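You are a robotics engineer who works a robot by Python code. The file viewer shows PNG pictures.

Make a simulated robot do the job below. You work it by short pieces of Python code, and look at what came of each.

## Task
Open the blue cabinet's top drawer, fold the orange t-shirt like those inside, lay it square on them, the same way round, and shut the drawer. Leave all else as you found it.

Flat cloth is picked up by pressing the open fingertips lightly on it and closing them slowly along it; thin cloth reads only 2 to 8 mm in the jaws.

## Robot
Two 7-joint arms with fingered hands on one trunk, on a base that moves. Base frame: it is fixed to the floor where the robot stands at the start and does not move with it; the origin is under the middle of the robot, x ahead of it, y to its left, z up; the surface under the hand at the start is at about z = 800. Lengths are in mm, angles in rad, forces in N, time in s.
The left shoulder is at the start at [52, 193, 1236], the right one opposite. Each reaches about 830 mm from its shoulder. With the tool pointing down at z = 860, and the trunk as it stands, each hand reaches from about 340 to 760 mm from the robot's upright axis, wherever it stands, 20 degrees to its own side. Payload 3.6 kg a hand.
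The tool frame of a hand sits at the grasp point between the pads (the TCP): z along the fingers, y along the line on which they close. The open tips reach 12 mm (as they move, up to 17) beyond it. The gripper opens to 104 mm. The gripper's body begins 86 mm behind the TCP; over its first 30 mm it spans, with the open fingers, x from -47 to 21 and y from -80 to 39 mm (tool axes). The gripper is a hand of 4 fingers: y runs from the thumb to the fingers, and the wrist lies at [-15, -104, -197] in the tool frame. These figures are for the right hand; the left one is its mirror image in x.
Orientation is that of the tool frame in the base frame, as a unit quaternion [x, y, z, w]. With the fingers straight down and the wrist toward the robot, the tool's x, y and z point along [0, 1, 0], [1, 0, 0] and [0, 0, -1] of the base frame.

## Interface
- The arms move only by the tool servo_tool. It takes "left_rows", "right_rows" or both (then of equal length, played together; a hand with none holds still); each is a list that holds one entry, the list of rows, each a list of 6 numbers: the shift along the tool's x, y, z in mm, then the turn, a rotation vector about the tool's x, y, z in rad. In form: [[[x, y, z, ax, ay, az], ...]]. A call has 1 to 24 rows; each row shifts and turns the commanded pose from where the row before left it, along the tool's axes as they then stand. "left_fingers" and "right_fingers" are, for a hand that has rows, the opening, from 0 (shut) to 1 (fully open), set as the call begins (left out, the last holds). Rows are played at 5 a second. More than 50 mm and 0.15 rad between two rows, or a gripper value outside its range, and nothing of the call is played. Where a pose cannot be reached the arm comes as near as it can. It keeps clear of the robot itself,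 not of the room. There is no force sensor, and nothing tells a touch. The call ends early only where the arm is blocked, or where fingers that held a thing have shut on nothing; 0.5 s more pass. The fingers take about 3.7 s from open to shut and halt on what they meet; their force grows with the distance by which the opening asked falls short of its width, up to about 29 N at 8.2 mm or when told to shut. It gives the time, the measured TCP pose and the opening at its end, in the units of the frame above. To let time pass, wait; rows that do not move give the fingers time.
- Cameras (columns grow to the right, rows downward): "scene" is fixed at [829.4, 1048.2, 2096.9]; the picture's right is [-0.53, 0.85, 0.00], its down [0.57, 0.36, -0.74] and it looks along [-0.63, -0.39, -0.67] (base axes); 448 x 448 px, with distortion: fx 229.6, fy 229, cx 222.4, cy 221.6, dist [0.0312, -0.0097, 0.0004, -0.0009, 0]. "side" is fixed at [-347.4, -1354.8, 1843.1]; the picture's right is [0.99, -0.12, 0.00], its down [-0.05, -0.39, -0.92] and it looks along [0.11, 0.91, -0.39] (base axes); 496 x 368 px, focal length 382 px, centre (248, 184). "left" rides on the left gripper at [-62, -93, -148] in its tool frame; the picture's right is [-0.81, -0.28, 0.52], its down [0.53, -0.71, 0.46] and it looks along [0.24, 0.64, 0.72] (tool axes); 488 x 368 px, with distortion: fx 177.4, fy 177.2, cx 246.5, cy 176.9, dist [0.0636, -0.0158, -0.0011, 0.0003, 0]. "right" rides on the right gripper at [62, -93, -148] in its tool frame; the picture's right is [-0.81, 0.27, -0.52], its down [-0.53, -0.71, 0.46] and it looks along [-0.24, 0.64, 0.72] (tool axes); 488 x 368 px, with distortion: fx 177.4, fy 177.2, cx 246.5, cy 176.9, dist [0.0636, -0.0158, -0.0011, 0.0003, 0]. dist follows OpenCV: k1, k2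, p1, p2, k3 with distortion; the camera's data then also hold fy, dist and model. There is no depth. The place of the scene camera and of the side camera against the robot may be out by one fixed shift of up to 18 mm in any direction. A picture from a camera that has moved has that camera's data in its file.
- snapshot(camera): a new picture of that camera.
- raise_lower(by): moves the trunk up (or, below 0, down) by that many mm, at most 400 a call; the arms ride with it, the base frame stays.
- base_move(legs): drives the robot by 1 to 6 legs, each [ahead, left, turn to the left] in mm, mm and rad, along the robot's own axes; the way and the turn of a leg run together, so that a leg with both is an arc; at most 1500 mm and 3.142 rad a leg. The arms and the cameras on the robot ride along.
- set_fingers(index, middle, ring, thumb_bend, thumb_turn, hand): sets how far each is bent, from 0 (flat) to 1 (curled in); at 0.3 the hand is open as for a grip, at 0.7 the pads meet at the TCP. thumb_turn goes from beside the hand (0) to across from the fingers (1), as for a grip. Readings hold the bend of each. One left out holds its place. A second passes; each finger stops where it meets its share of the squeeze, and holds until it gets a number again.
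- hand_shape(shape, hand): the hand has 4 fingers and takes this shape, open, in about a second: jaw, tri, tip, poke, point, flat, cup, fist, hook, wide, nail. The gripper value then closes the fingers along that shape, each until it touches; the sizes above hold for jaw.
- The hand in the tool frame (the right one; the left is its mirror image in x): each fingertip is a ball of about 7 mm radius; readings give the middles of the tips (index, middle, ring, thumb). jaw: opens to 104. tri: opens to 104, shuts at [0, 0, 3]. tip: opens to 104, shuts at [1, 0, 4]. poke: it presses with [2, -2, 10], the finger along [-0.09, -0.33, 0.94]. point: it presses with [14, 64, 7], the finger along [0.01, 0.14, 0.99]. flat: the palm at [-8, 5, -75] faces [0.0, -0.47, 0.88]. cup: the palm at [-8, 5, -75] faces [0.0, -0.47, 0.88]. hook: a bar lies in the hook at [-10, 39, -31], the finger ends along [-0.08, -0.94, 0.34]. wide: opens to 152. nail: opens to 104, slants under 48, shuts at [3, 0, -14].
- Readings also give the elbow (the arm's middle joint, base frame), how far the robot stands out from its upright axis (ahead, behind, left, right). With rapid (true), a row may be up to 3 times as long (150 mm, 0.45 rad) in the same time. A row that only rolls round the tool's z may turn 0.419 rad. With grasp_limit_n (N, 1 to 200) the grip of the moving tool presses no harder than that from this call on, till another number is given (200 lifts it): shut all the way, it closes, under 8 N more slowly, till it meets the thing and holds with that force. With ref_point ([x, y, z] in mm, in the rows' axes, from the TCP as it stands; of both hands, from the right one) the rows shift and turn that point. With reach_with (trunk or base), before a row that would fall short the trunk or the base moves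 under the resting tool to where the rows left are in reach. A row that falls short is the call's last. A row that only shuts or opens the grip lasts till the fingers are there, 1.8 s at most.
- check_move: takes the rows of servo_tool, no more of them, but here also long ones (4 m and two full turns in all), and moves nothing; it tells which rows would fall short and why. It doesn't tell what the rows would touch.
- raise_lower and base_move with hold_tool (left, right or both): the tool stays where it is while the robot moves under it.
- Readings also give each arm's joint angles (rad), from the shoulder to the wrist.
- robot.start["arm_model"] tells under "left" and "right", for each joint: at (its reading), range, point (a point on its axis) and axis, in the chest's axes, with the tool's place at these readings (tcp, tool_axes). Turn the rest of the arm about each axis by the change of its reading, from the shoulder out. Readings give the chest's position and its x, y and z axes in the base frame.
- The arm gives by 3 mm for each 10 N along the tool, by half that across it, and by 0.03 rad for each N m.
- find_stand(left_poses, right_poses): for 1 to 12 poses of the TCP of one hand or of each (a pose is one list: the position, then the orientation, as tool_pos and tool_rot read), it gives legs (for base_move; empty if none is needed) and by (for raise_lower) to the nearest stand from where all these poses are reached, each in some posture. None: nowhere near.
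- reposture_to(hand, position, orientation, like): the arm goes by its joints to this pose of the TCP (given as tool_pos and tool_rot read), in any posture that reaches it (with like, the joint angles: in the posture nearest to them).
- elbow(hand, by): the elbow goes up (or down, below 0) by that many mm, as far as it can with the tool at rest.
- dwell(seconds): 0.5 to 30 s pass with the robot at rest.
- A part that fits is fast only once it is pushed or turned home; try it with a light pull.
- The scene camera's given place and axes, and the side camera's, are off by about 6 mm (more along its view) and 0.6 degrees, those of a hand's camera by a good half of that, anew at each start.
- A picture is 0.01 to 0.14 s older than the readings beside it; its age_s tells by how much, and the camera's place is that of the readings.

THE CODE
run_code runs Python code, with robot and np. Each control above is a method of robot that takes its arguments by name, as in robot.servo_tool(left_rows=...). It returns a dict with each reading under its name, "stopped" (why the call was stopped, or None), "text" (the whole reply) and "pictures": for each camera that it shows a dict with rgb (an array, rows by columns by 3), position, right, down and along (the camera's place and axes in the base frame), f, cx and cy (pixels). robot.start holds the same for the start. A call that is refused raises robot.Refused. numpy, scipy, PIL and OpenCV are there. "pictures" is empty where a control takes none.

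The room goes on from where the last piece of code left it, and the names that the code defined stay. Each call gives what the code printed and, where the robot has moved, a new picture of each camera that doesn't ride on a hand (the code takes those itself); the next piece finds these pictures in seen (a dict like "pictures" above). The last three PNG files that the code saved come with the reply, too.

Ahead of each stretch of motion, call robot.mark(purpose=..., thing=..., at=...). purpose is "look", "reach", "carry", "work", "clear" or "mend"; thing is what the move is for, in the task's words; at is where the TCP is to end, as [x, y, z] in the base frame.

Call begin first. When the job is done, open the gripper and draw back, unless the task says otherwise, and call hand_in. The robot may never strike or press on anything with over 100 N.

Request:
begin()

```text
The code runs in /workdir/runs/start0.
t: 0.0
left_tool_pos: [565.3, 212.5, 926.6]
left_tool_rot: [0.707, 0.707, 0.0, 0.0]
left_gripper_width: 103.8
left_shape: jaw
left_bend: [0.3, 0.3, 0.3, 0.3, 0.97]
left_fingertips: [[-6.0, 57.8, 2.6], [11.3, 59.0, 4.4], [28.3, 60.1, 0.0], [-0.4, -59.6, 2.2]]
left_joint angles: [0.852, 0.332, -0.192, 1.77, 0.288, -1.534, 0.243]
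left_elbow: [214.0, 289.0, 986.0]
right_tool_pos: [383.0, -172.8, 936.0]
right_tool_rot: [0.707, 0.707, 0.0, 0.0]
right_gripper_width: 103.8
right_shape: jaw
right_bend: [0.3, 0.3, 0.3, 0.3, 0.97]
right_fingertips: [[6.4, 57.6, 2.7], [-11.7, 59.0, 4.5], [-28.5, 58.7, 0.2], [-0.8, -58.9, 2.2]]
right_joint angles: [0.38, 0.216, -0.119, 2.489, 0.105, -1.824, 0.253]
right_elbow: [83.0, -256.0, 931.0]
trunk travel left (down, up): [-464.0, 73.0]
robot x, y, heading: [1.3, 0.9, -0.0]
stands out: [640.0, 260.0, 350.0, 310.0]
chest position: [33.3, 0.0, 1243.4]
chest axes: [[0.9311, 0.0, -0.3649], [0.0, 1.0, 0.0], [0.3649, 0.0, 0.9311]]
at 0 s; pictures: scene, side
```

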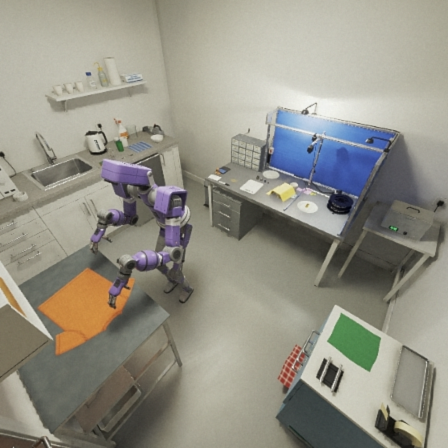

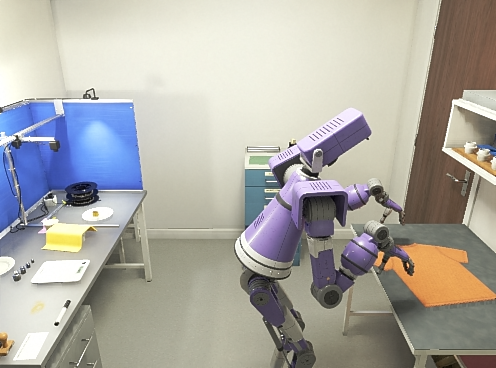

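```python
from PIL import Image
import cv2, os
print(robot.start.keys())
print(robot.start['arm_model'])
P={}
for c in ['scene','side','left','right']:
    r=robot.snapshot(camera=c)
    P[c]=r['pictures'][c]
    print(c,{k:v for k,v in P[c].items() if k!='rgb'})
def save(p,name,s=2,box=None):
    im=p['rgb'] if isinstance(p,dict) else p
    im=Image.fromarray(np.asarray(im).astype(np.uint8))
    if box: im=im.crop(box)
    im=im.resize((int(im.width*s),int(im.height*s)),Image.LANCZOS)
    im.save(name)
save(P['scene'],'scene.png',3)
save(P['side'],'side.png',3)
save(np.concatenate([P['left']['rgb'],P['right']['rgb']],0),'hands.png',2)
```

```text
dict_keys(['stopped', 'text', 't', 'left_tool_pos', 'left_tool_rot', 'left_gripper_width', 'left_shape', 'left_bend', 'left_fingertips', 'left_joint angles', 'left_elbow', 'right_tool_pos', 'right_tool_rot', 'right_gripper_width', 'right_shape', 'right_bend', 'right_fingertips', 'right_joint angles', 'right_elbow', 'trunk travel left (down, up)', 'robot x, y, heading', 'stands out', 'chest position', 'chest axes', 'pictures', 'arm_model'])
{'left': {'at': [0.85155, 0.33109, -0.19181, 1.77011, 0.28711, -1.53467, 0.24312], 'range': [[-1.15192, 2.96706], [-0.40143, 2.56563], [-2.56563, 2.56563], [0.03491, 2.51327], [-2.86234, 2.86234], [-2.00713, 2.00713], [-3.00197, 3.00197]], 'point': [[20.0, 124.6, 0.0], [20.0, 192.6, 0.0], [86.6, 223.0, -58.3], [262.2, 288.8, -174.0], [336.2, 274.8, -113.4], [441.7, 227.6, 44.7], [488.5, 227.6, 15.9]], 'axis': [[0.0, -1.0, 0.0], [0.6588, 0.0, 0.7523], [-0.7115, -0.325, 0.623], [0.1145, -0.9284, -0.3536], [-0.5387, 0.241, -0.8073], [-0.1266, -0.9705, -0.2053], [-0.8518, 0.0003, 0.5239]], 'slides': [False, False, False, False, False, False, False], 'tcp': [610.9, 212.5, -100.9], 'tool_axes': [[0.0005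, 1.0, 0.0002], [0.931, -0.0005, 0.365], [0.365, 0.0, -0.931]]}, 'right': {'at': [0.38083, 0.21677, -0.11956, 2.48797, 0.10402, -1.82352, 0.25255], 'range': [[-1.15192, 2.96706], [-0.40143, 2.56563], [-2.56563, 2.56563], [0.03491, 2.51327], [-2.86234, 2.86234], [-2.00713, 2.00713], [-3.00197, 3.00197]], 'point': [[20.0, -124.6, 0.0], [20.0, -192.6, 0.0], [54.0, -212.7, -84.9], [160.4, -256.3, -272.8], [214.0, -235.2, -195.2], [268.5, -187.9, -13.1], [315.3, -187.9, -41.9]], 'axis': [[0.0, -1.0, 0.0], [-0.9284, 0.0, -0.3717], [0.363, -0.215, -0.9066], [0.0313, -0.9696, 0.2425], [0.278, 0.2415, 0.9297], [0.1309, -0.9684, 0.2124], [0.8518, 0.0002, -0.5238]], 'slides': [False, False, False, False, False, False, False], 'tcp': [437.7, -172.8, -158.6], 'tool_axes': [[0.0, 1.0, 0.0005], [0.931, -0.0002, 0.3651], [0.3651, 0.0004, -0.931]]}}
scene {'position': array([ 829.4, 1048.2, 2096.9]), 'right': array([-0.5333,  0.8459,  0.    ]), 'down': array([ 0.5697,  0.3591, -0.7392]), 'along': array([-0.6254, -0.3942, -0.6734]), 'f': 229.6, 'cx': 222.4, 'cy': 221.6, 'fy': 229.0, 'dist': array([ 0.0312, -0.0097,  0.0004, -0.0009,  0.    ]), 'model': 'radial', 'age_s': 0.1}
side {'position': array([ -347.4, -1354.8,  1843.1]), 'right': array([ 0.9931, -0.1171,  0.    ]), 'down': array([-0.0458, -0.3887, -0.9202]), 'along': array([ 0.1078,  0.9139, -0.3914]), 'f': 381.8, 'cx': 248.0, 'cy': 184.0, 'age_s': 0.099}
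left {'position': array([ 472.9,  150.4, 1073.8]), 'right': array([-0.2753, -0.8099, -0.5179]), 'down': array([-0.7142,  0.533 , -0.4538]), 'along': array([ 0.6436,  0.2449, -0.7251]), 'f': 177.4, 'cx': 246.5, 'cy': 176.9, 'fy': 177.2, 'dist': array([ 0.0636, -0.0158, -0.0011,  0.0003,  0.    ]), 'model': 'radial', 'age_s': 0.082}
right {'position': array([ 290.6, -110.4, 1084.2]), 'right': array([ 0.2761, -0.8109,  0.5158]), 'down': array([-0.7133, -0.5327, -0.4556]), 'along': array([ 0.6442, -0.2421, -0.7255]), 'f': 177.4, 'cx': 246.5, 'cy': 176.9, 'fy': 177.2, 'dist': array([ 0.0636, -0.0158, -0.0011,  0.0003,  0.    ]), 'model': 'radial', 'age_s': 0.099}
at 0 s; pictures: scene.png, side.png, hands.png
```

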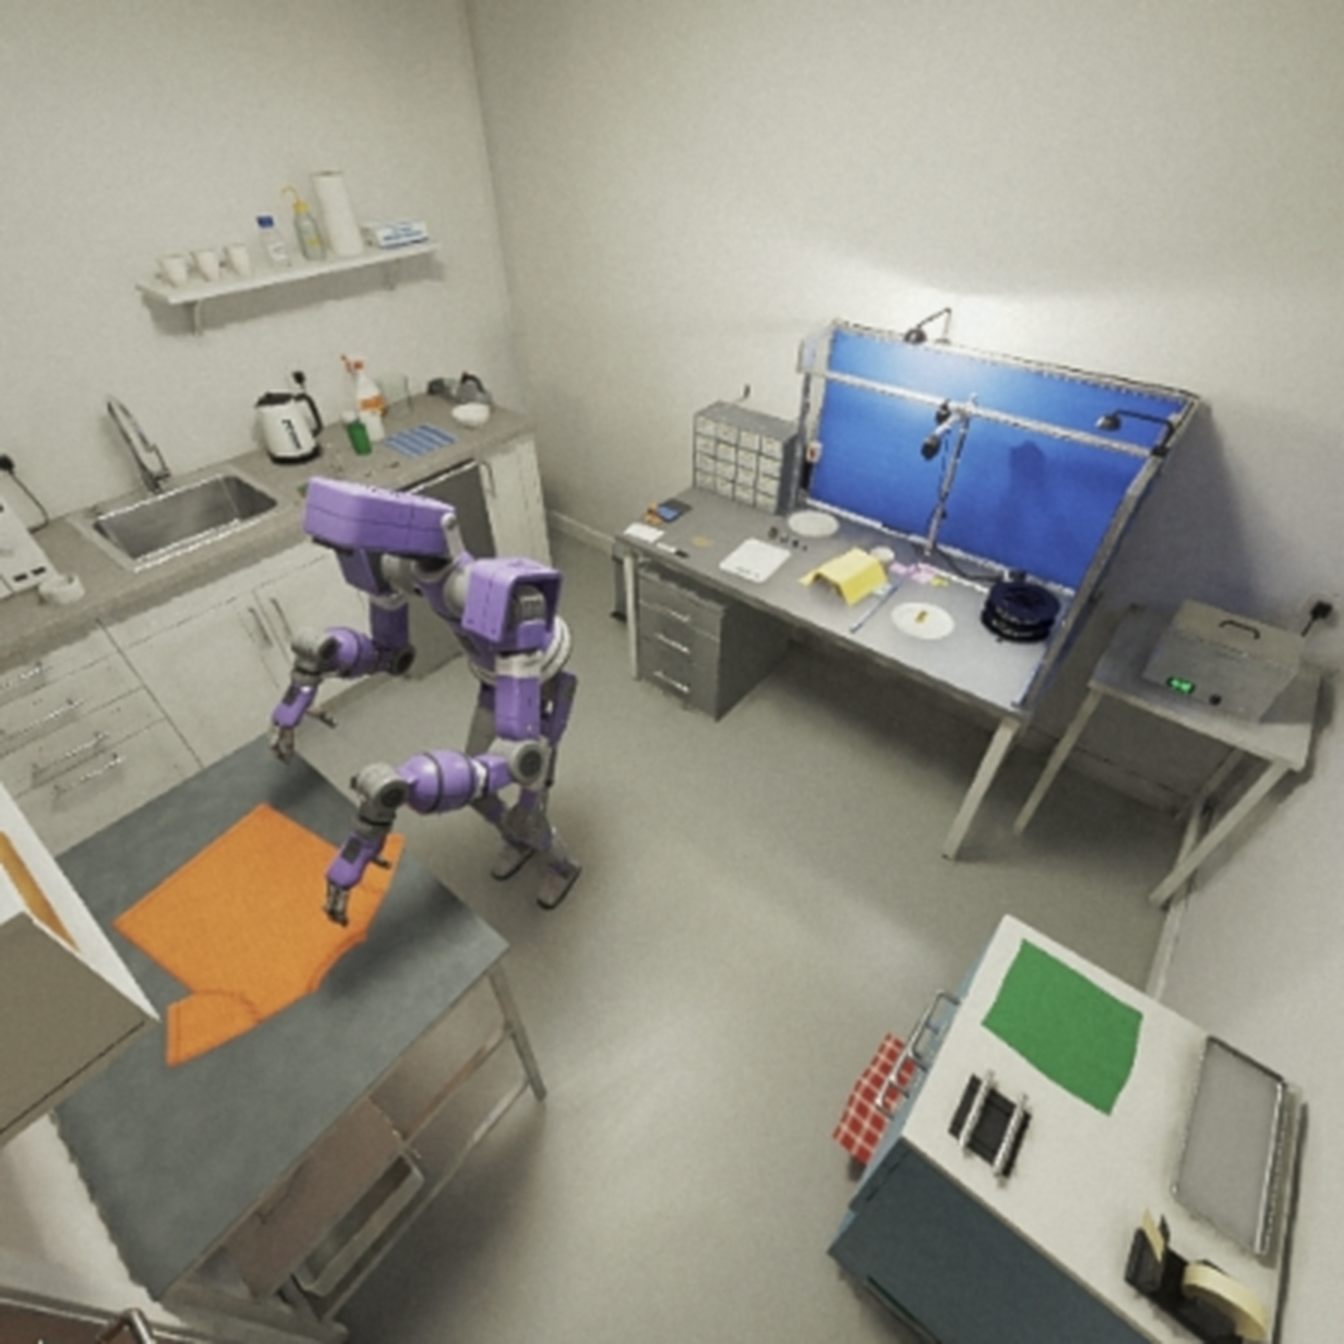

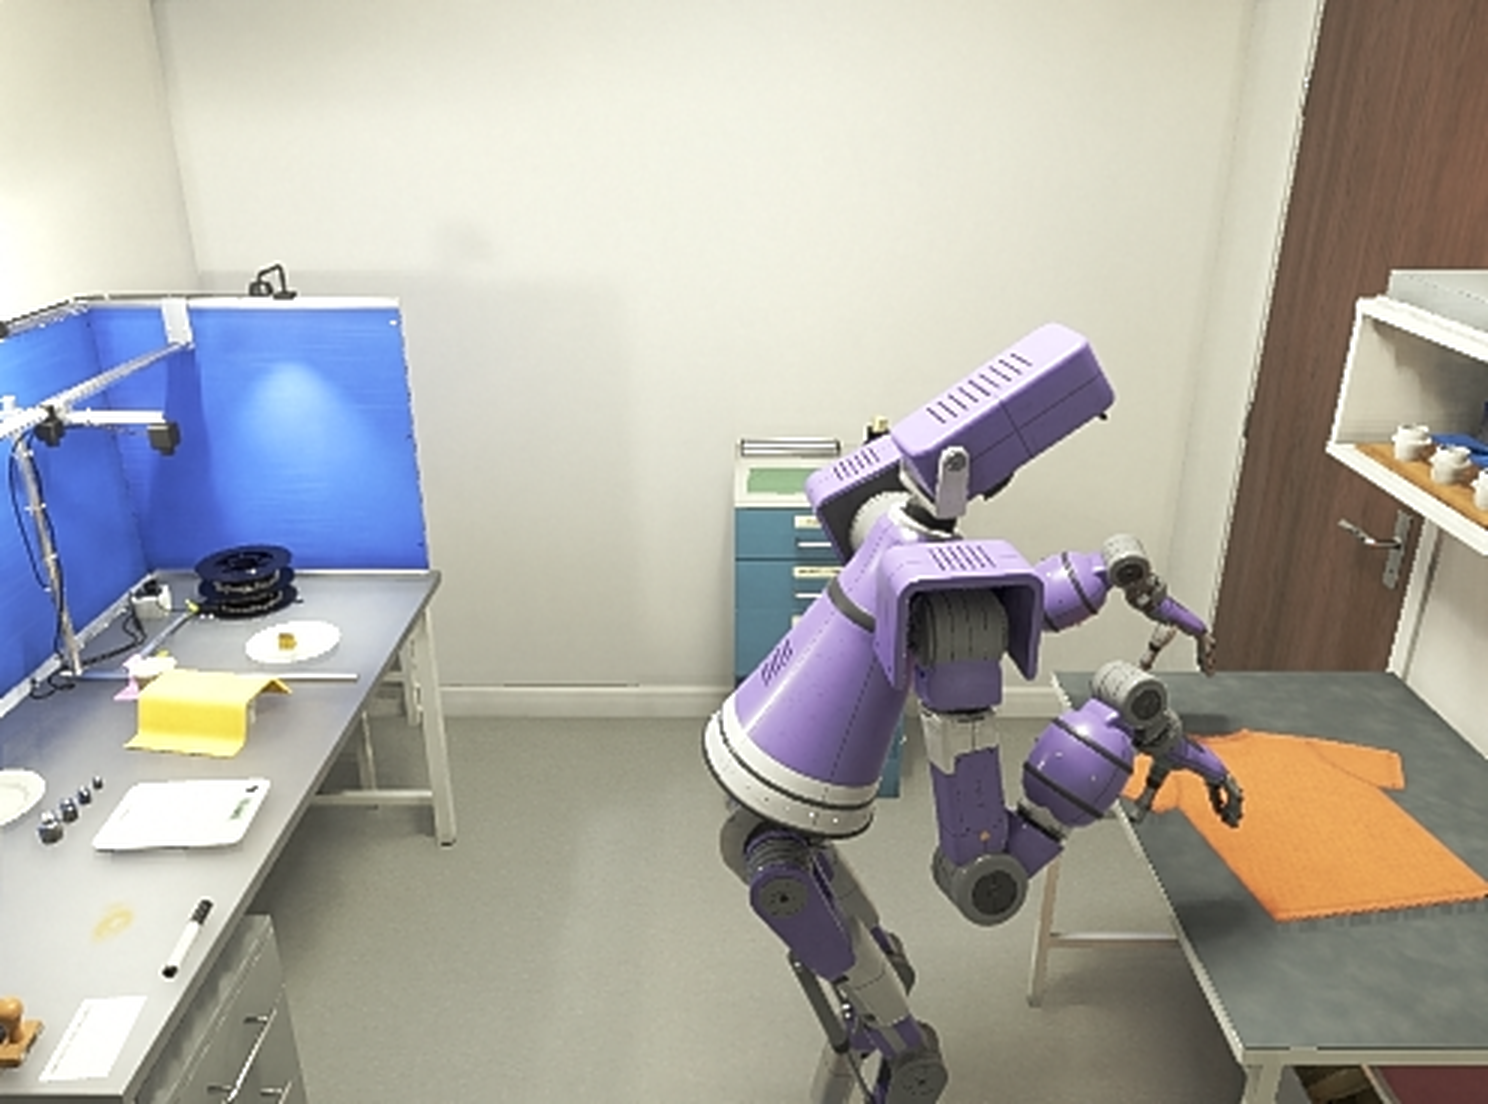

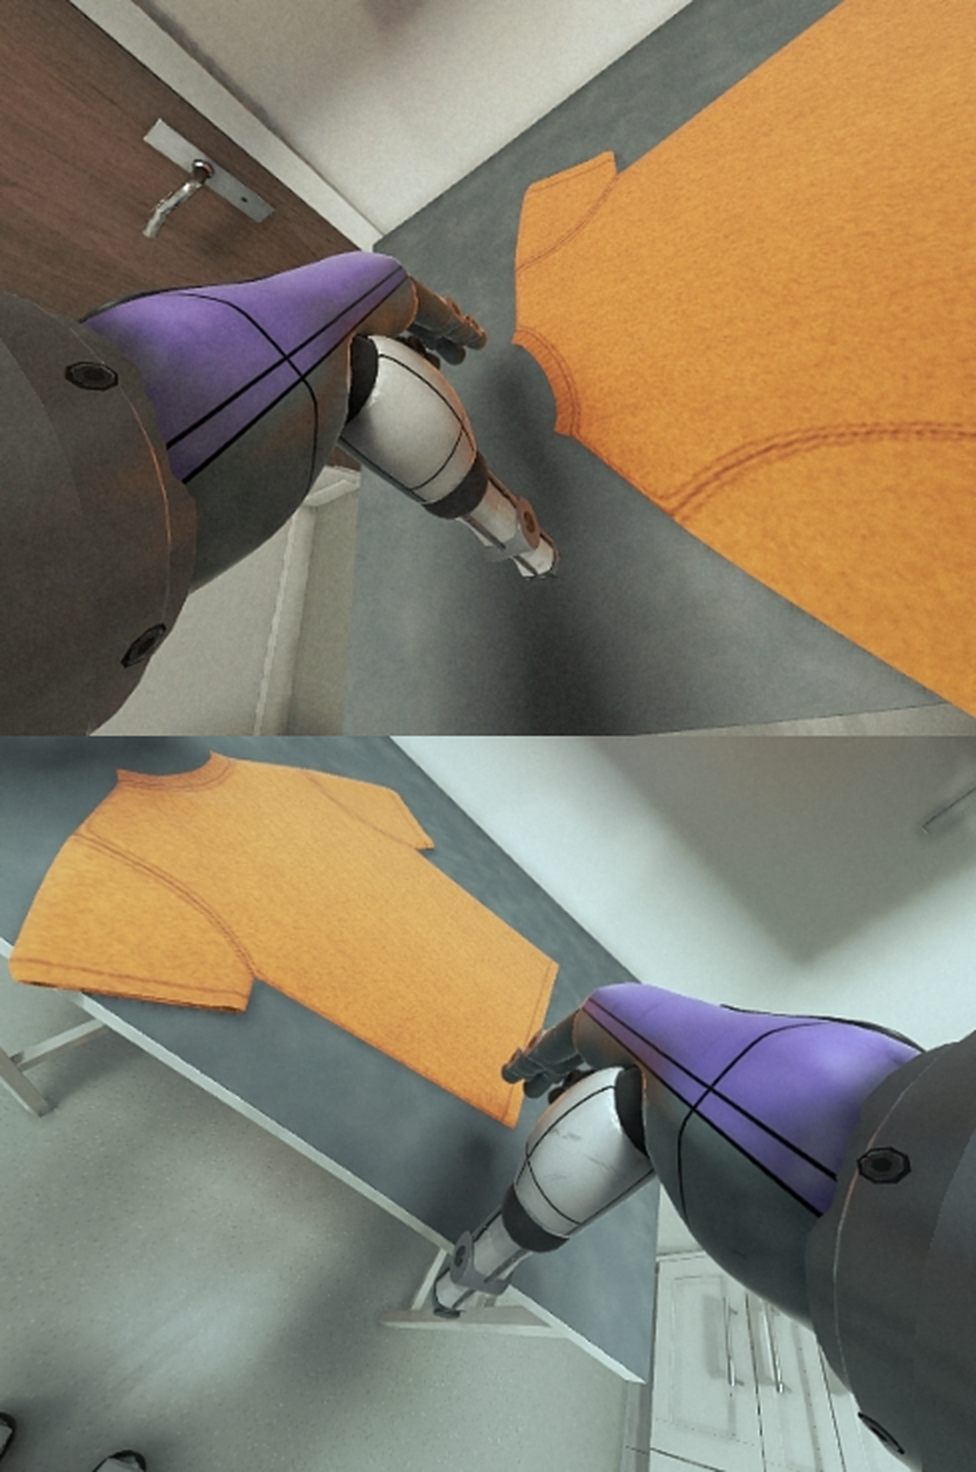

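```python
from scipy.spatial.transform import Rotation as Rot
def Kd(p):
    K=np.array([[p['f'],0,p['cx']],[0,p.get('fy',p['f']),p['cy']],[0,0,1.]])
    d=np.array(p.get('dist',np.zeros(5)),float)
    return K,d
def Rc(p):
    R=np.array([p['right'],p['down'],p['along']],float)
    u,s,vt=np.linalg.svd(R); return u@vt
def ray(p,uv):
    K,d=Kd(p)
    n=cv2.undistortPointsIter(np.array([[uv]],float),K,d,None,None,(cv2.TERM_CRITERIA_COUNT|cv2.TERM_CRITERIA_EPS,100,1e-9))[0,0]
    v=Rc(p).T@np.array([n[0],n[1],1.]); return np.array(p['position'],float),v/np.linalg.norm(v)
def onplane(p,uv,val,ax=2):
    o,v=ray(p,uv); return o+v*(val-o[ax])/v[ax]
def proj(p,X):
    X=np.atleast_2d(np.array(X,float)); K,d=Kd(p)
    c=(X-p['position'])@Rc(p).T
    z=c[:,2]; x=c[:,0]/z; y=c[:,1]/z; r2=x*x+y*y
    k=1+d[0]*r2+d[1]*r2*r2+d[4]*r2**3
    xd=x*k+2*d[2]*x*y+d[3]*(r2+2*x*x); yd=y*k+d[2]*(r2+2*y*y)+2*d[3]*x*y
    uv=np.stack([K[0,0]*xd+K[0,2],K[1,1]*yd+K[1,2]],1)
    uv[(z<=0)|(r2>4)]=-1e4
    return uv
def tri(*obs):
    A=np.zeros((3,3)); b=np.zeros(3); rs=[]
    for p,uv in obs:
        o,v=ray(p,uv); M=np.eye(3)-np.outer(v,v); A+=M; b+=M@o; rs.append((o,M))
    X=np.linalg.solve(A,b)
    return X.round(1),[round(float(np.linalg.norm(M@(X-o))),1) for o,M in rs]
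def ortho(p,z,xr,yr,s=1.0,grid=50):
    # top view: up = +x, left = +y
    xs=np.arange(xr[1],xr[0],-1/s); ys=np.arange(yr[1],yr[0],-1/s)
    XX,YY=np.meshgrid(xs,ys,indexing='ij')
    uv=proj(p,np.stack([XX.ravel(),YY.ravel(),np.full(XX.size,z)],1)).astype(np.float32)
    im=cv2.remap(np.ascontiguousarray(p['rgb']).astype(np.uint8),uv[:,0].reshape(XX.shape),uv[:,1].reshape(XX.shape),cv2.INTER_CUBIC)
    if grid:
        ov=im.copy()
        for x in np.arange(np.ceil(xr[0]/grid)*grid,xr[1],grid):
            r=int(round((xr[1]-x)*s)); cv2.line(ov,(0,r),(im.shape[1],r),(255,255,255),1)
        for y in np.arange(np.ceil(yr[0]/grid)*grid,yr[1],grid):
            c=int(round((yr[1]-y)*s)); cv2.line(ov,(c,0),(c,im.shape[0]),(255,255,255),1)
        im=cv2.addWeighted(im,0.75,ov,0.25,0)
        for x in np.arange(np.ceil(xr[0]/100)*100,xr[1],100):
            r=int(round((xr[1]-x)*s)); cv2.putText(im,str(int(x)),(0,r),0,0.4,(255,255,0),1)
        for y in np.arange(np.ceil(yr[0]/100)*100,yr[1],100):
            c=int(round((yr[1]-y)*s)); cv2.putText(im,str(int(y)),(c,12),0,0.4,(255,255,0),1)
    return im
xr=(200,1150); yr=(-550,650)
a=[ortho(P[c],800,xr,yr,0.7) for c in ['scene','side','left','right']]
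save(np.concatenate([np.concatenate(a[:2],1),np.concatenate(a[2:],1)],0),'o.png',1)
save(P['scene'],'cab.png',7,(265,295,448,448))
save(P['side'],'cab2.png',8,(230,130,320,275))
# cabinet corner
print(tri((P['scene'],(1008/3-.5,915/3-.5)),(P['side'],(735/3-.5,505/3-.5))))
```

```text
(array([ -67.4, 1242.2,  860.9]), [0.7, 0.7])
at 0 s; pictures: o.png, cab.png, cab2.png
```

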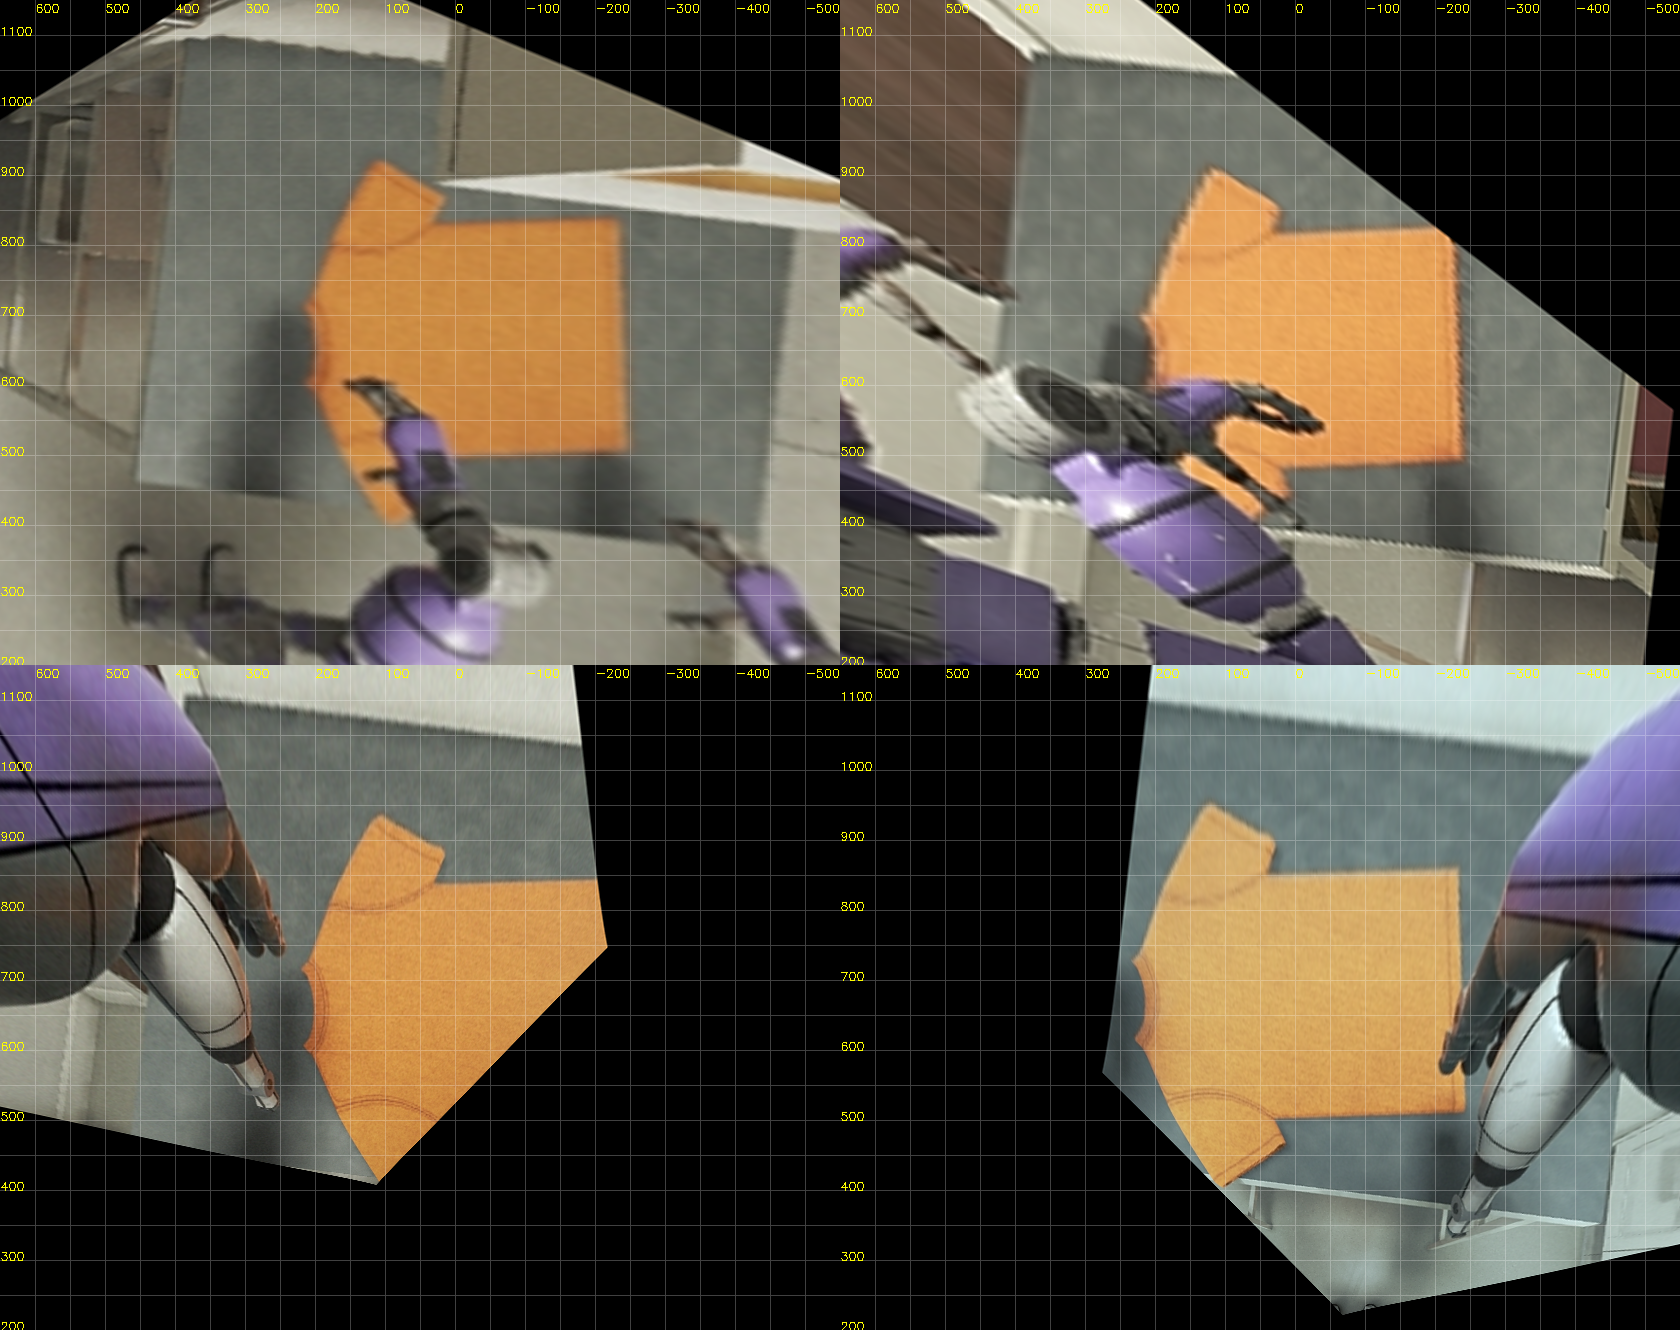

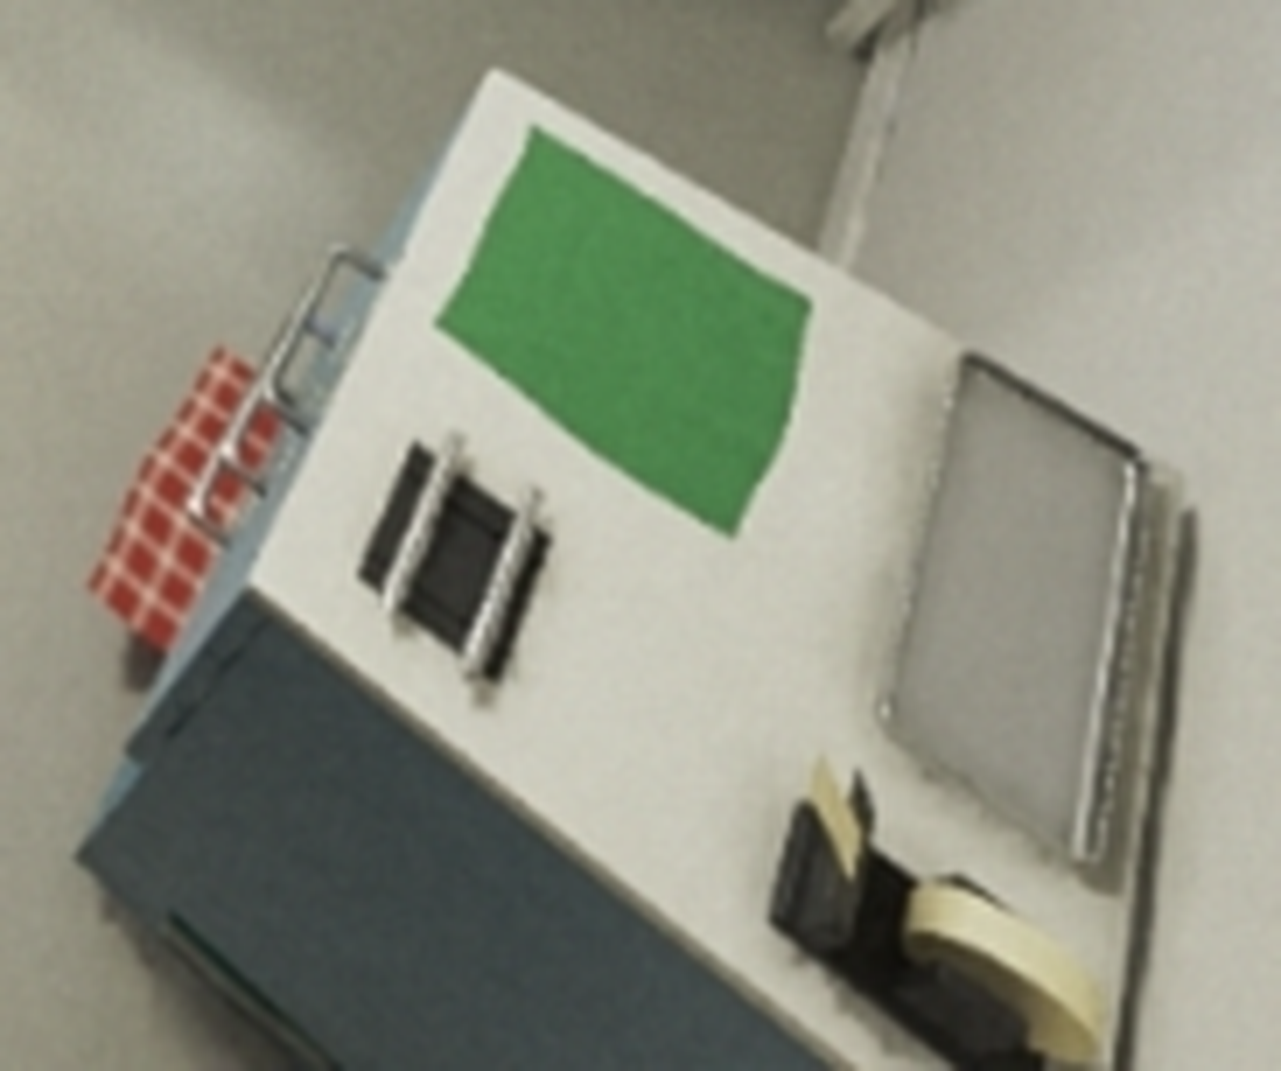

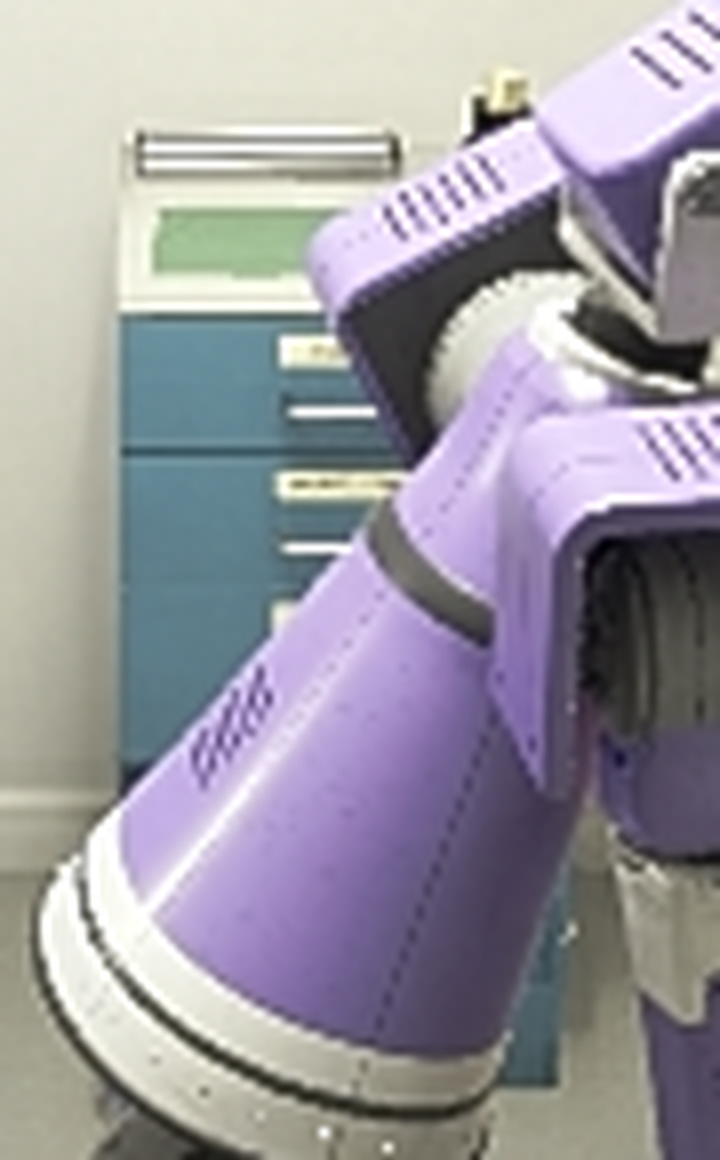

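```python
def cs(u,v): return (265+u/7-.5,295+v/7-.5)
def cd(u,v): return (230+u/8-.5,130+v/8-.5)
sc,sd=P['scene'],P['side']
print('corner',tri((sc,cs(494,66)),(sd,cd(120,305))))
for n,uv in dict(FL=(494,66),FR=(250,580),BL=(1180,470),R2=(860,1060)).items(): print(n,onplane(sc,cs(*uv),861).round())
print('handle left end',tri((sc,cs(338,250)),(sd,cd(285,410))))
print('2nd handle left end',tri((sc,cs(277,385)),(sd,cd(282,548))))
print('green',tri((sc,cs(533,125)),(sd,cd(153,275))), tri((sc,cs(812,302)),(sd,cd(160,208))))
for z in (740,750,760,770):
    print(z,onplane(sc,cs(338,250),z).round(),onplane(sc,cs(195,510),z).round(),onplane(sc,cs(230,445),z).round(), onplane(sc,cs(385,275),z).round())
a=[ortho(P[c],z,(-300,700),(1000,2000),0.8) for c,z in [('scene',861),('scene',750)]]
save(np.concatenate(a,1),'o.png',1)
save(ortho(sc,0,(-1500,1300),(-1500,2000),0.35,grid=100),'floor.png',1)
```

```text
corner (array([ -67.7, 1239. ,  863.7]), [0.7, 0.7])
FL [ -70. 1240.  861.]
FR [ 383. 1185.  861.]
BL [ -17. 1692.  861.]
R2 [ 421. 1535.  861.]
handle left end (array([  84.9, 1187. ,  769.2]), [7.7, 7.7])
2nd handle left end (array([ 109.7, 1200.8,  609.4]), [32.8, 32.8])
green (array([ -29.7, 1275.4,  875.2]), [3.6, 3.6]) (array([1.0000e-01, 1.4706e+03, 8.7340e+02]), [3.1, 3.1])
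740 [  77. 1187.  740.] [ 319. 1151.  740.] [ 264. 1159.  740.] [  76. 1224.  740.]
750 [  82. 1186.  750.] [ 323. 1150.  750.] [ 268. 1158.  750.] [  82. 1223.  750.]
760 [  88. 1185.  760.] [ 326. 1150.  760.] [ 272. 1157.  760.] [  87. 1222.  760.]
770 [  94. 1184.  770.] [ 330. 1149.  770.] [ 276. 1156.  770.] [  93. 1221.  770.]
at 0 s; pictures: o.png, floor.png
```

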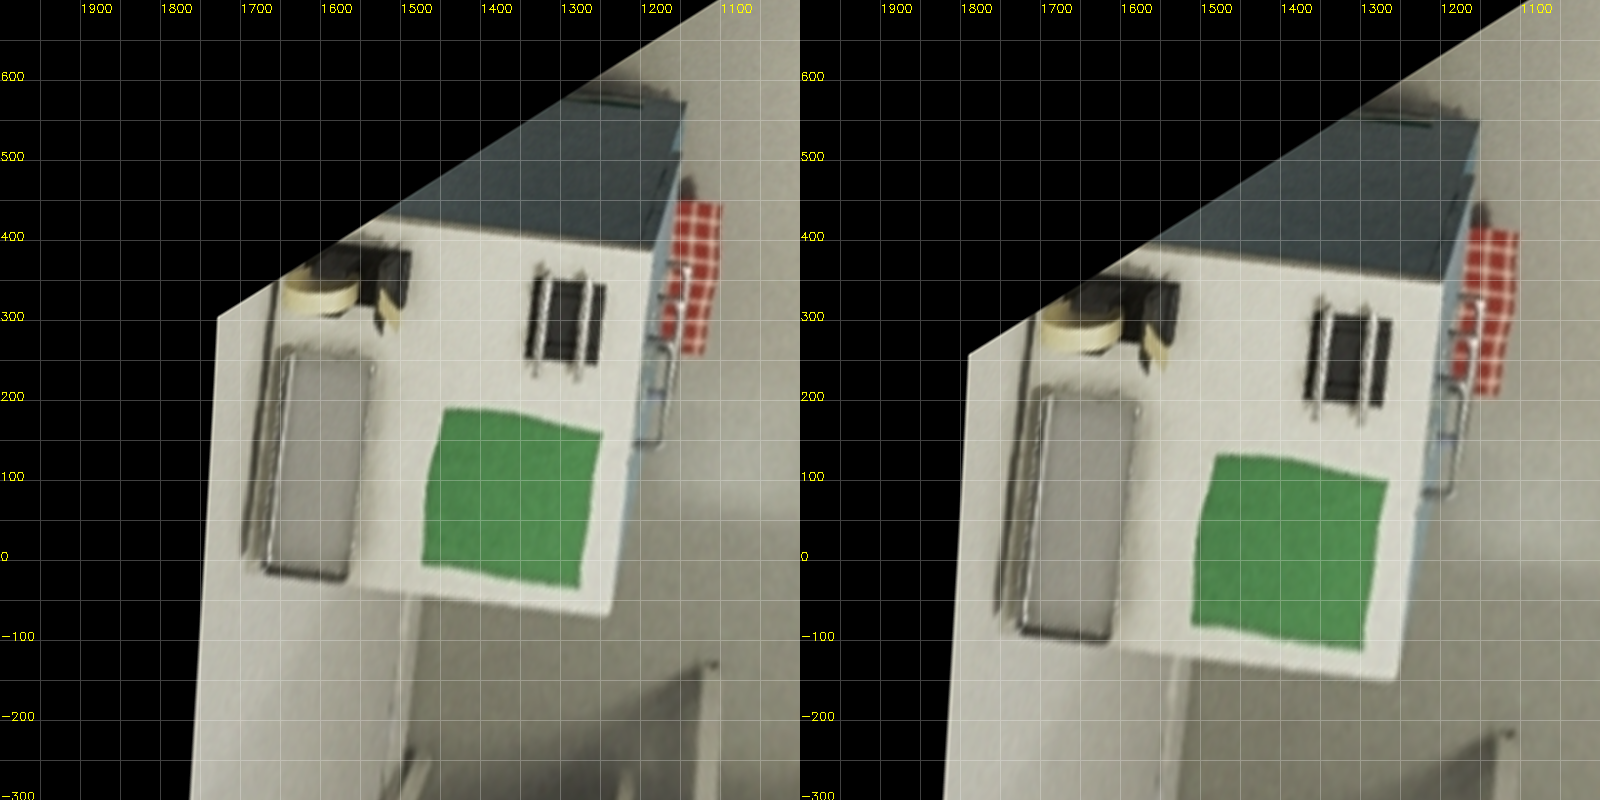

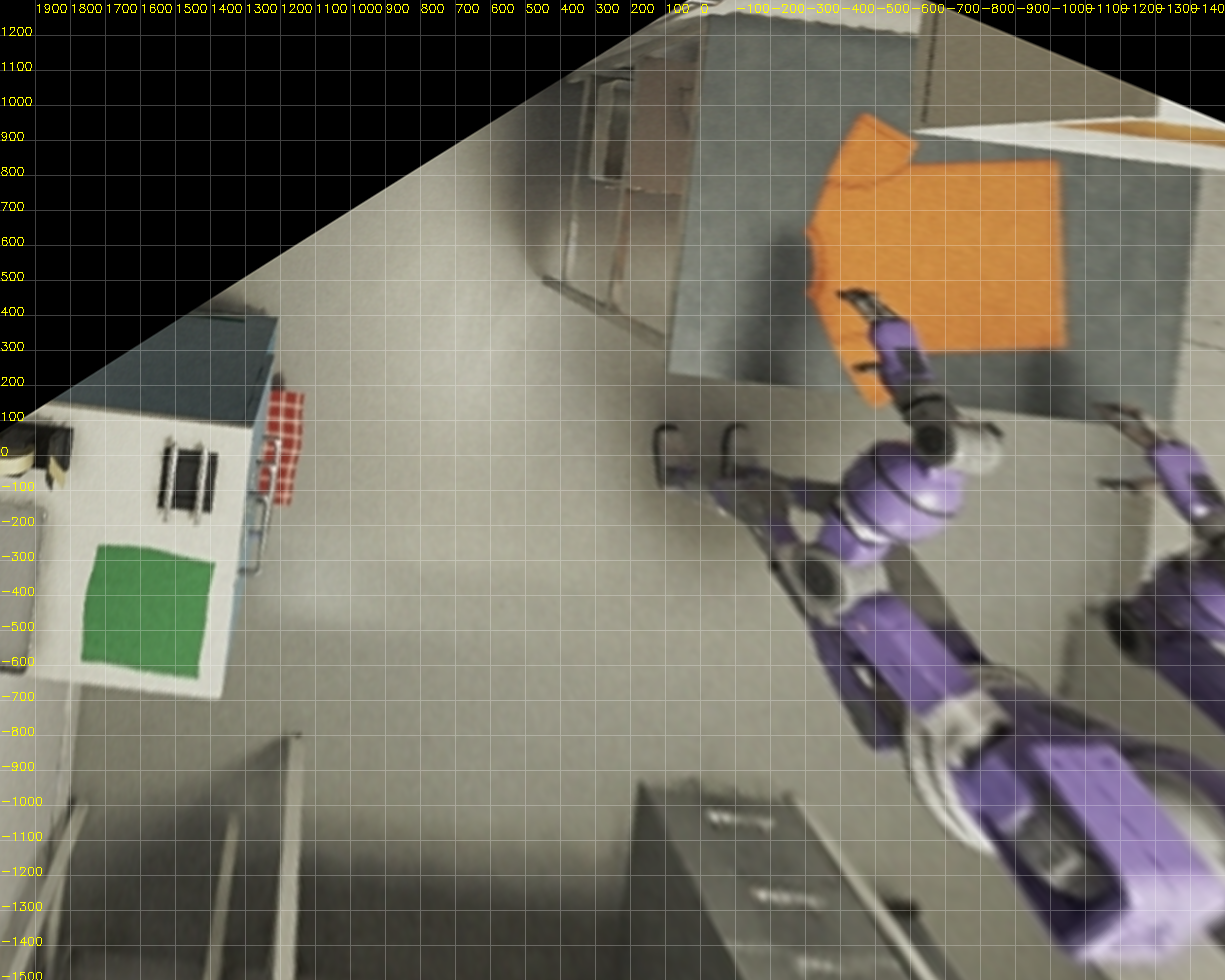

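```python
from scipy.spatial.transform import Slerp
S={'last':robot.start}
def upd(r):
    S['last']=r; return r
def pose(h,r=None):
    r=r or S['last']
    return np.array(r[h+'_tool_pos'],float),Rot.from_quat(r[h+'_tool_rot'])
def ori(yaw,tilt=0.,roll=0.):
    # tool y toward heading yaw, z down; tilt>0 swings the fingers forward; roll about the heading
    R0=Rot.from_matrix(np.array([[0,1,0],[1,0,0],[0,0,-1.]]).T)
    return Rot.from_euler('z',yaw)*Rot.from_euler('x',roll)*Rot.from_euler('y',-tilt)*R0
def rows_from(p0,R0,seq):
    out=[]
    for p,R in seq:
        out.append([float(v) for v in np.r_[R0.inv().apply(np.array(p,float)-p0),(R0.inv()*R).as_rotvec()]])
        p0,R0=np.array(p,float),R
    return out
def line(p0,R0,p1,R1,n=None,step=40,ang=0.13):
    p0=np.array(p0,float);p1=np.array(p1,float)
    if n is None: n=max(1,int(np.ceil(max(np.linalg.norm(p1-p0)/step,(R0.inv()*R1).magnitude()/ang))))
    sl=Slerp([0,1],Rot.concatenate([R0,R1]))
    return [(p0+(p1-p0)*t,sl(t)) for t in np.arange(1,n+1)/n]
def show(r):
    print('t',r['t'],'stopped',r['stopped'])
    for h in('left','right'):
        print(h,r[h+'_tool_pos'],r[h+'_tool_rot'],'w',r[h+'_gripper_width'],'elbow',r[h+'_elbow'],'q',r[h+'_joint angles'])
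    print('base',r['robot x, y, heading'],'chest',r['chest position'],r['trunk travel left (down, up)'],'out',r['stands out'])
p,R=pose('right')
for tilt in (0.7,0.9,1.1):
  for d in (744,700):
    Rg=ori(0,tilt)
    seq=[((d-80,-170,830),Rg),((d,-170,765),Rg),((d-170,-170,765),Rg),((d-340,-170,765),Rg)]
    print(tilt,d,robot.check_move(right_rows=[rows_from(p,R,seq)])['text'])
    print(robot.find_stand(right_poses=[list(a)+list(b.as_quat()) for a,b in seq])['text'])
```

```text
0.7 744 right hand would fall short: row 2 (row 2: the arm is stretched; short by 19.0 mm and 0.0 rad; another posture of the arm reaches the last pose; with reach_with the robot looks for a place from which the rows are in reach)
right fingertips at the last pose, as now bent (base frame): [[450.0, -164.0, 800.0], [452.0, -181.0, 800.0], [449.0, -198.0, 803.0], [360.0, -170.0, 725.0]]
legs: [[75.0, 0.0, 0.0]]
by: -100.0
0.7 700 every row is in reach
right fingertips at the last pose, as now bent (base frame): [[406.0, -164.0, 800.0], [408.0, -181.0, 800.0], [405.0, -198.0, 803.0], [316.0, -170.0, 725.0]]
legs: [[75.0, 0.0, 0.0]]
by: -100.0
0.9 744 right hand would fall short: row 2, 3 (row 2: the arm is stretched; short by 36.0 mm and 0.0 rad; another posture of the arm reaches the last pose; with reach_with the robot looks for a place from which the rows are in reach)
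right fingertips at the last pose, as now bent (base frame): [[442.0, -164.0, 808.0], [444.0, -181.0, 809.0], [441.0, -198.0, 811.0], [369.0, -170.0, 717.0]]
legs: []
by: -200.0
0.9 700 right hand would fall short: row 2 (row 2: the arm is stretched; short by 5.0 mm and 0.0 rad; another posture of the arm reaches the last pose; with reach_with the robot looks for a place from which the rows are in reach)
right fingertips at the last pose, as now bent (base frame): [[398.0, -164.0, 808.0], [400.0, -181.0, 809.0], [397.0, -198.0, 811.0], [325.0, -170.0, 717.0]]
legs: [[75.0, 0.0, 0.0]]
by: -100.0
1.1 744 right hand would fall short: row 2, 3 (row 2: the arm is stretched; short by 65.0 mm and 0.0 rad; another posture of the arm reaches the last pose; with reach_with the robot looks for a place from which the rows are in reach)
right fingertips at the last pose, as now bent (base frame): [[433.0, -164.0, 815.0], [434.0, -181.0, 816.0], [431.0, -198.0, 818.0], [379.0, -170.0, 711.0]]
legs: [[75.0, 0.0, 0.0]]
by: -200.0
1.1 700 right hand would fall short: row 2, 3 (row 2: the arm is stretched; short by 35.0 mm and 0.0 rad; another posture of the arm reaches the last pose; with reach_with the robot looks for a place from which the rows are in reach)
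right fingertips at the last pose, as now bent (base frame): [[389.0, -164.0, 815.0], [390.0, -181.0, 816.0], [387.0, -198.0, 818.0], [335.0, -170.0, 711.0]]
legs: []
by: -200.0
at 0 s; pictures: scene, side
```

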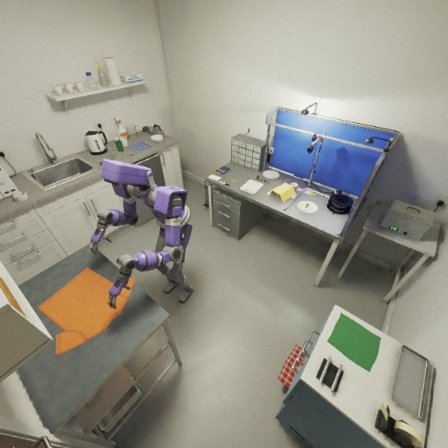

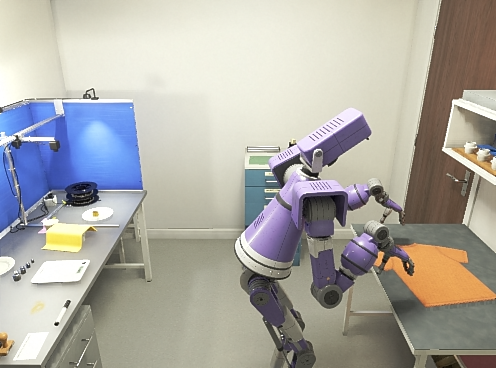

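```python
HD=np.pi/2-0.12
nC=np.array([np.cos(HD),np.sin(HD),0]); rC=np.array([np.sin(HD),-np.cos(HD),0])
H=np.array([152,1177,765.])
Rg=ori(HD,0.7)
print(robot.find_stand(right_poses=[list(H-nC*d)+list(Rg.as_quat()) for d in (0,150,300)])['text'])
def leg_to(x,y,th,r=None):
    x0,y0,t0=(r or S['last'])['robot x, y, heading']
    d=Rot.from_euler('z',-t0).apply([x-x0,y-y0,0])[:2]; a=th-t0
    V=np.eye(2) if abs(a)<1e-4 else np.array([[np.sin(a),-(1-np.cos(a))],[1-np.cos(a),np.sin(a)]])/a
    v=np.linalg.solve(V,d); return [float(v[0]),float(v[1]),float(a)]
st=H-nC*690-rC*170
print(st,leg_to(st[0],st[1],HD))
```

```text
legs: [[0.0, 900.0, 0.0]]
by: 0.0
[-99.37889112 512.3131165  765.        ] [288.6106624727502, 491.4298790846239, 1.4507963267948965]
at 0 s; pictures: scene, side
```

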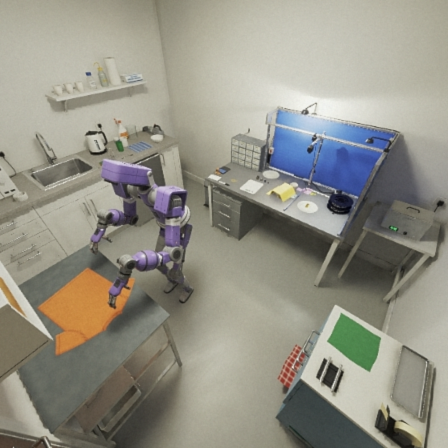

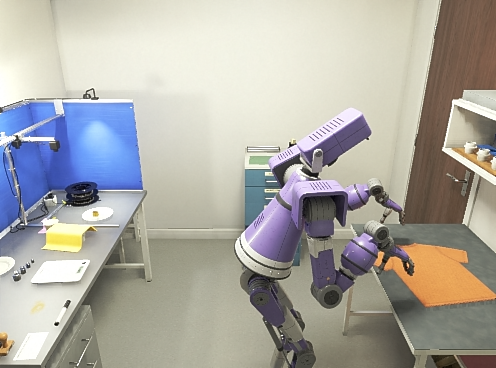

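```python
def snap(c,n=1):
    ps=[robot.snapshot(camera=c)['pictures'][c] for i in range(n)]
    p=dict(ps[-1]); p['rgb']=np.mean([q['rgb'].astype(float) for q in ps],0).round().astype(np.uint8); return p
P0={c:snap(c,4) for c in ['scene','side','left','right']}
robot.mark(purpose='reach',thing="blue cabinet's top drawer handle",at=[float(v) for v in H])
l=leg_to(st[0],st[1],HD); l=[v/2 for v in l]
r=upd(robot.base_move(legs=[l,l])); show(r)
P1={c:snap(c,2) for c in ['scene','side','left','right']}
save(np.concatenate([P1['left']['rgb'],P1['right']['rgb']],0),'hands.png',2)
```

```text
t 5.2 stopped None
left [-261.2, 1086.9, 926.8] [0.05, 0.999, 0.0, 0.0] w 103.8 elbow [-372.0, 745.0, 986.0] q [0.852, 0.332, -0.192, 1.77, 0.288, -1.534, 0.243]
right [104.2, 867.4, 936.0] [0.05, 0.999, 0.0, 0.0] w 103.8 elbow [157.0, 561.0, 931.0] q [0.38, 0.216, -0.12, 2.487, 0.105, -1.824, 0.253]
base [-106.6, 506.4, 1.471] chest [-102.2, 536.5, 1243.4] [-464.0, 73.0] out [640.0, 260.0, 350.0, 310.0]
at 5 s; pictures: scene, side, hands.png
```

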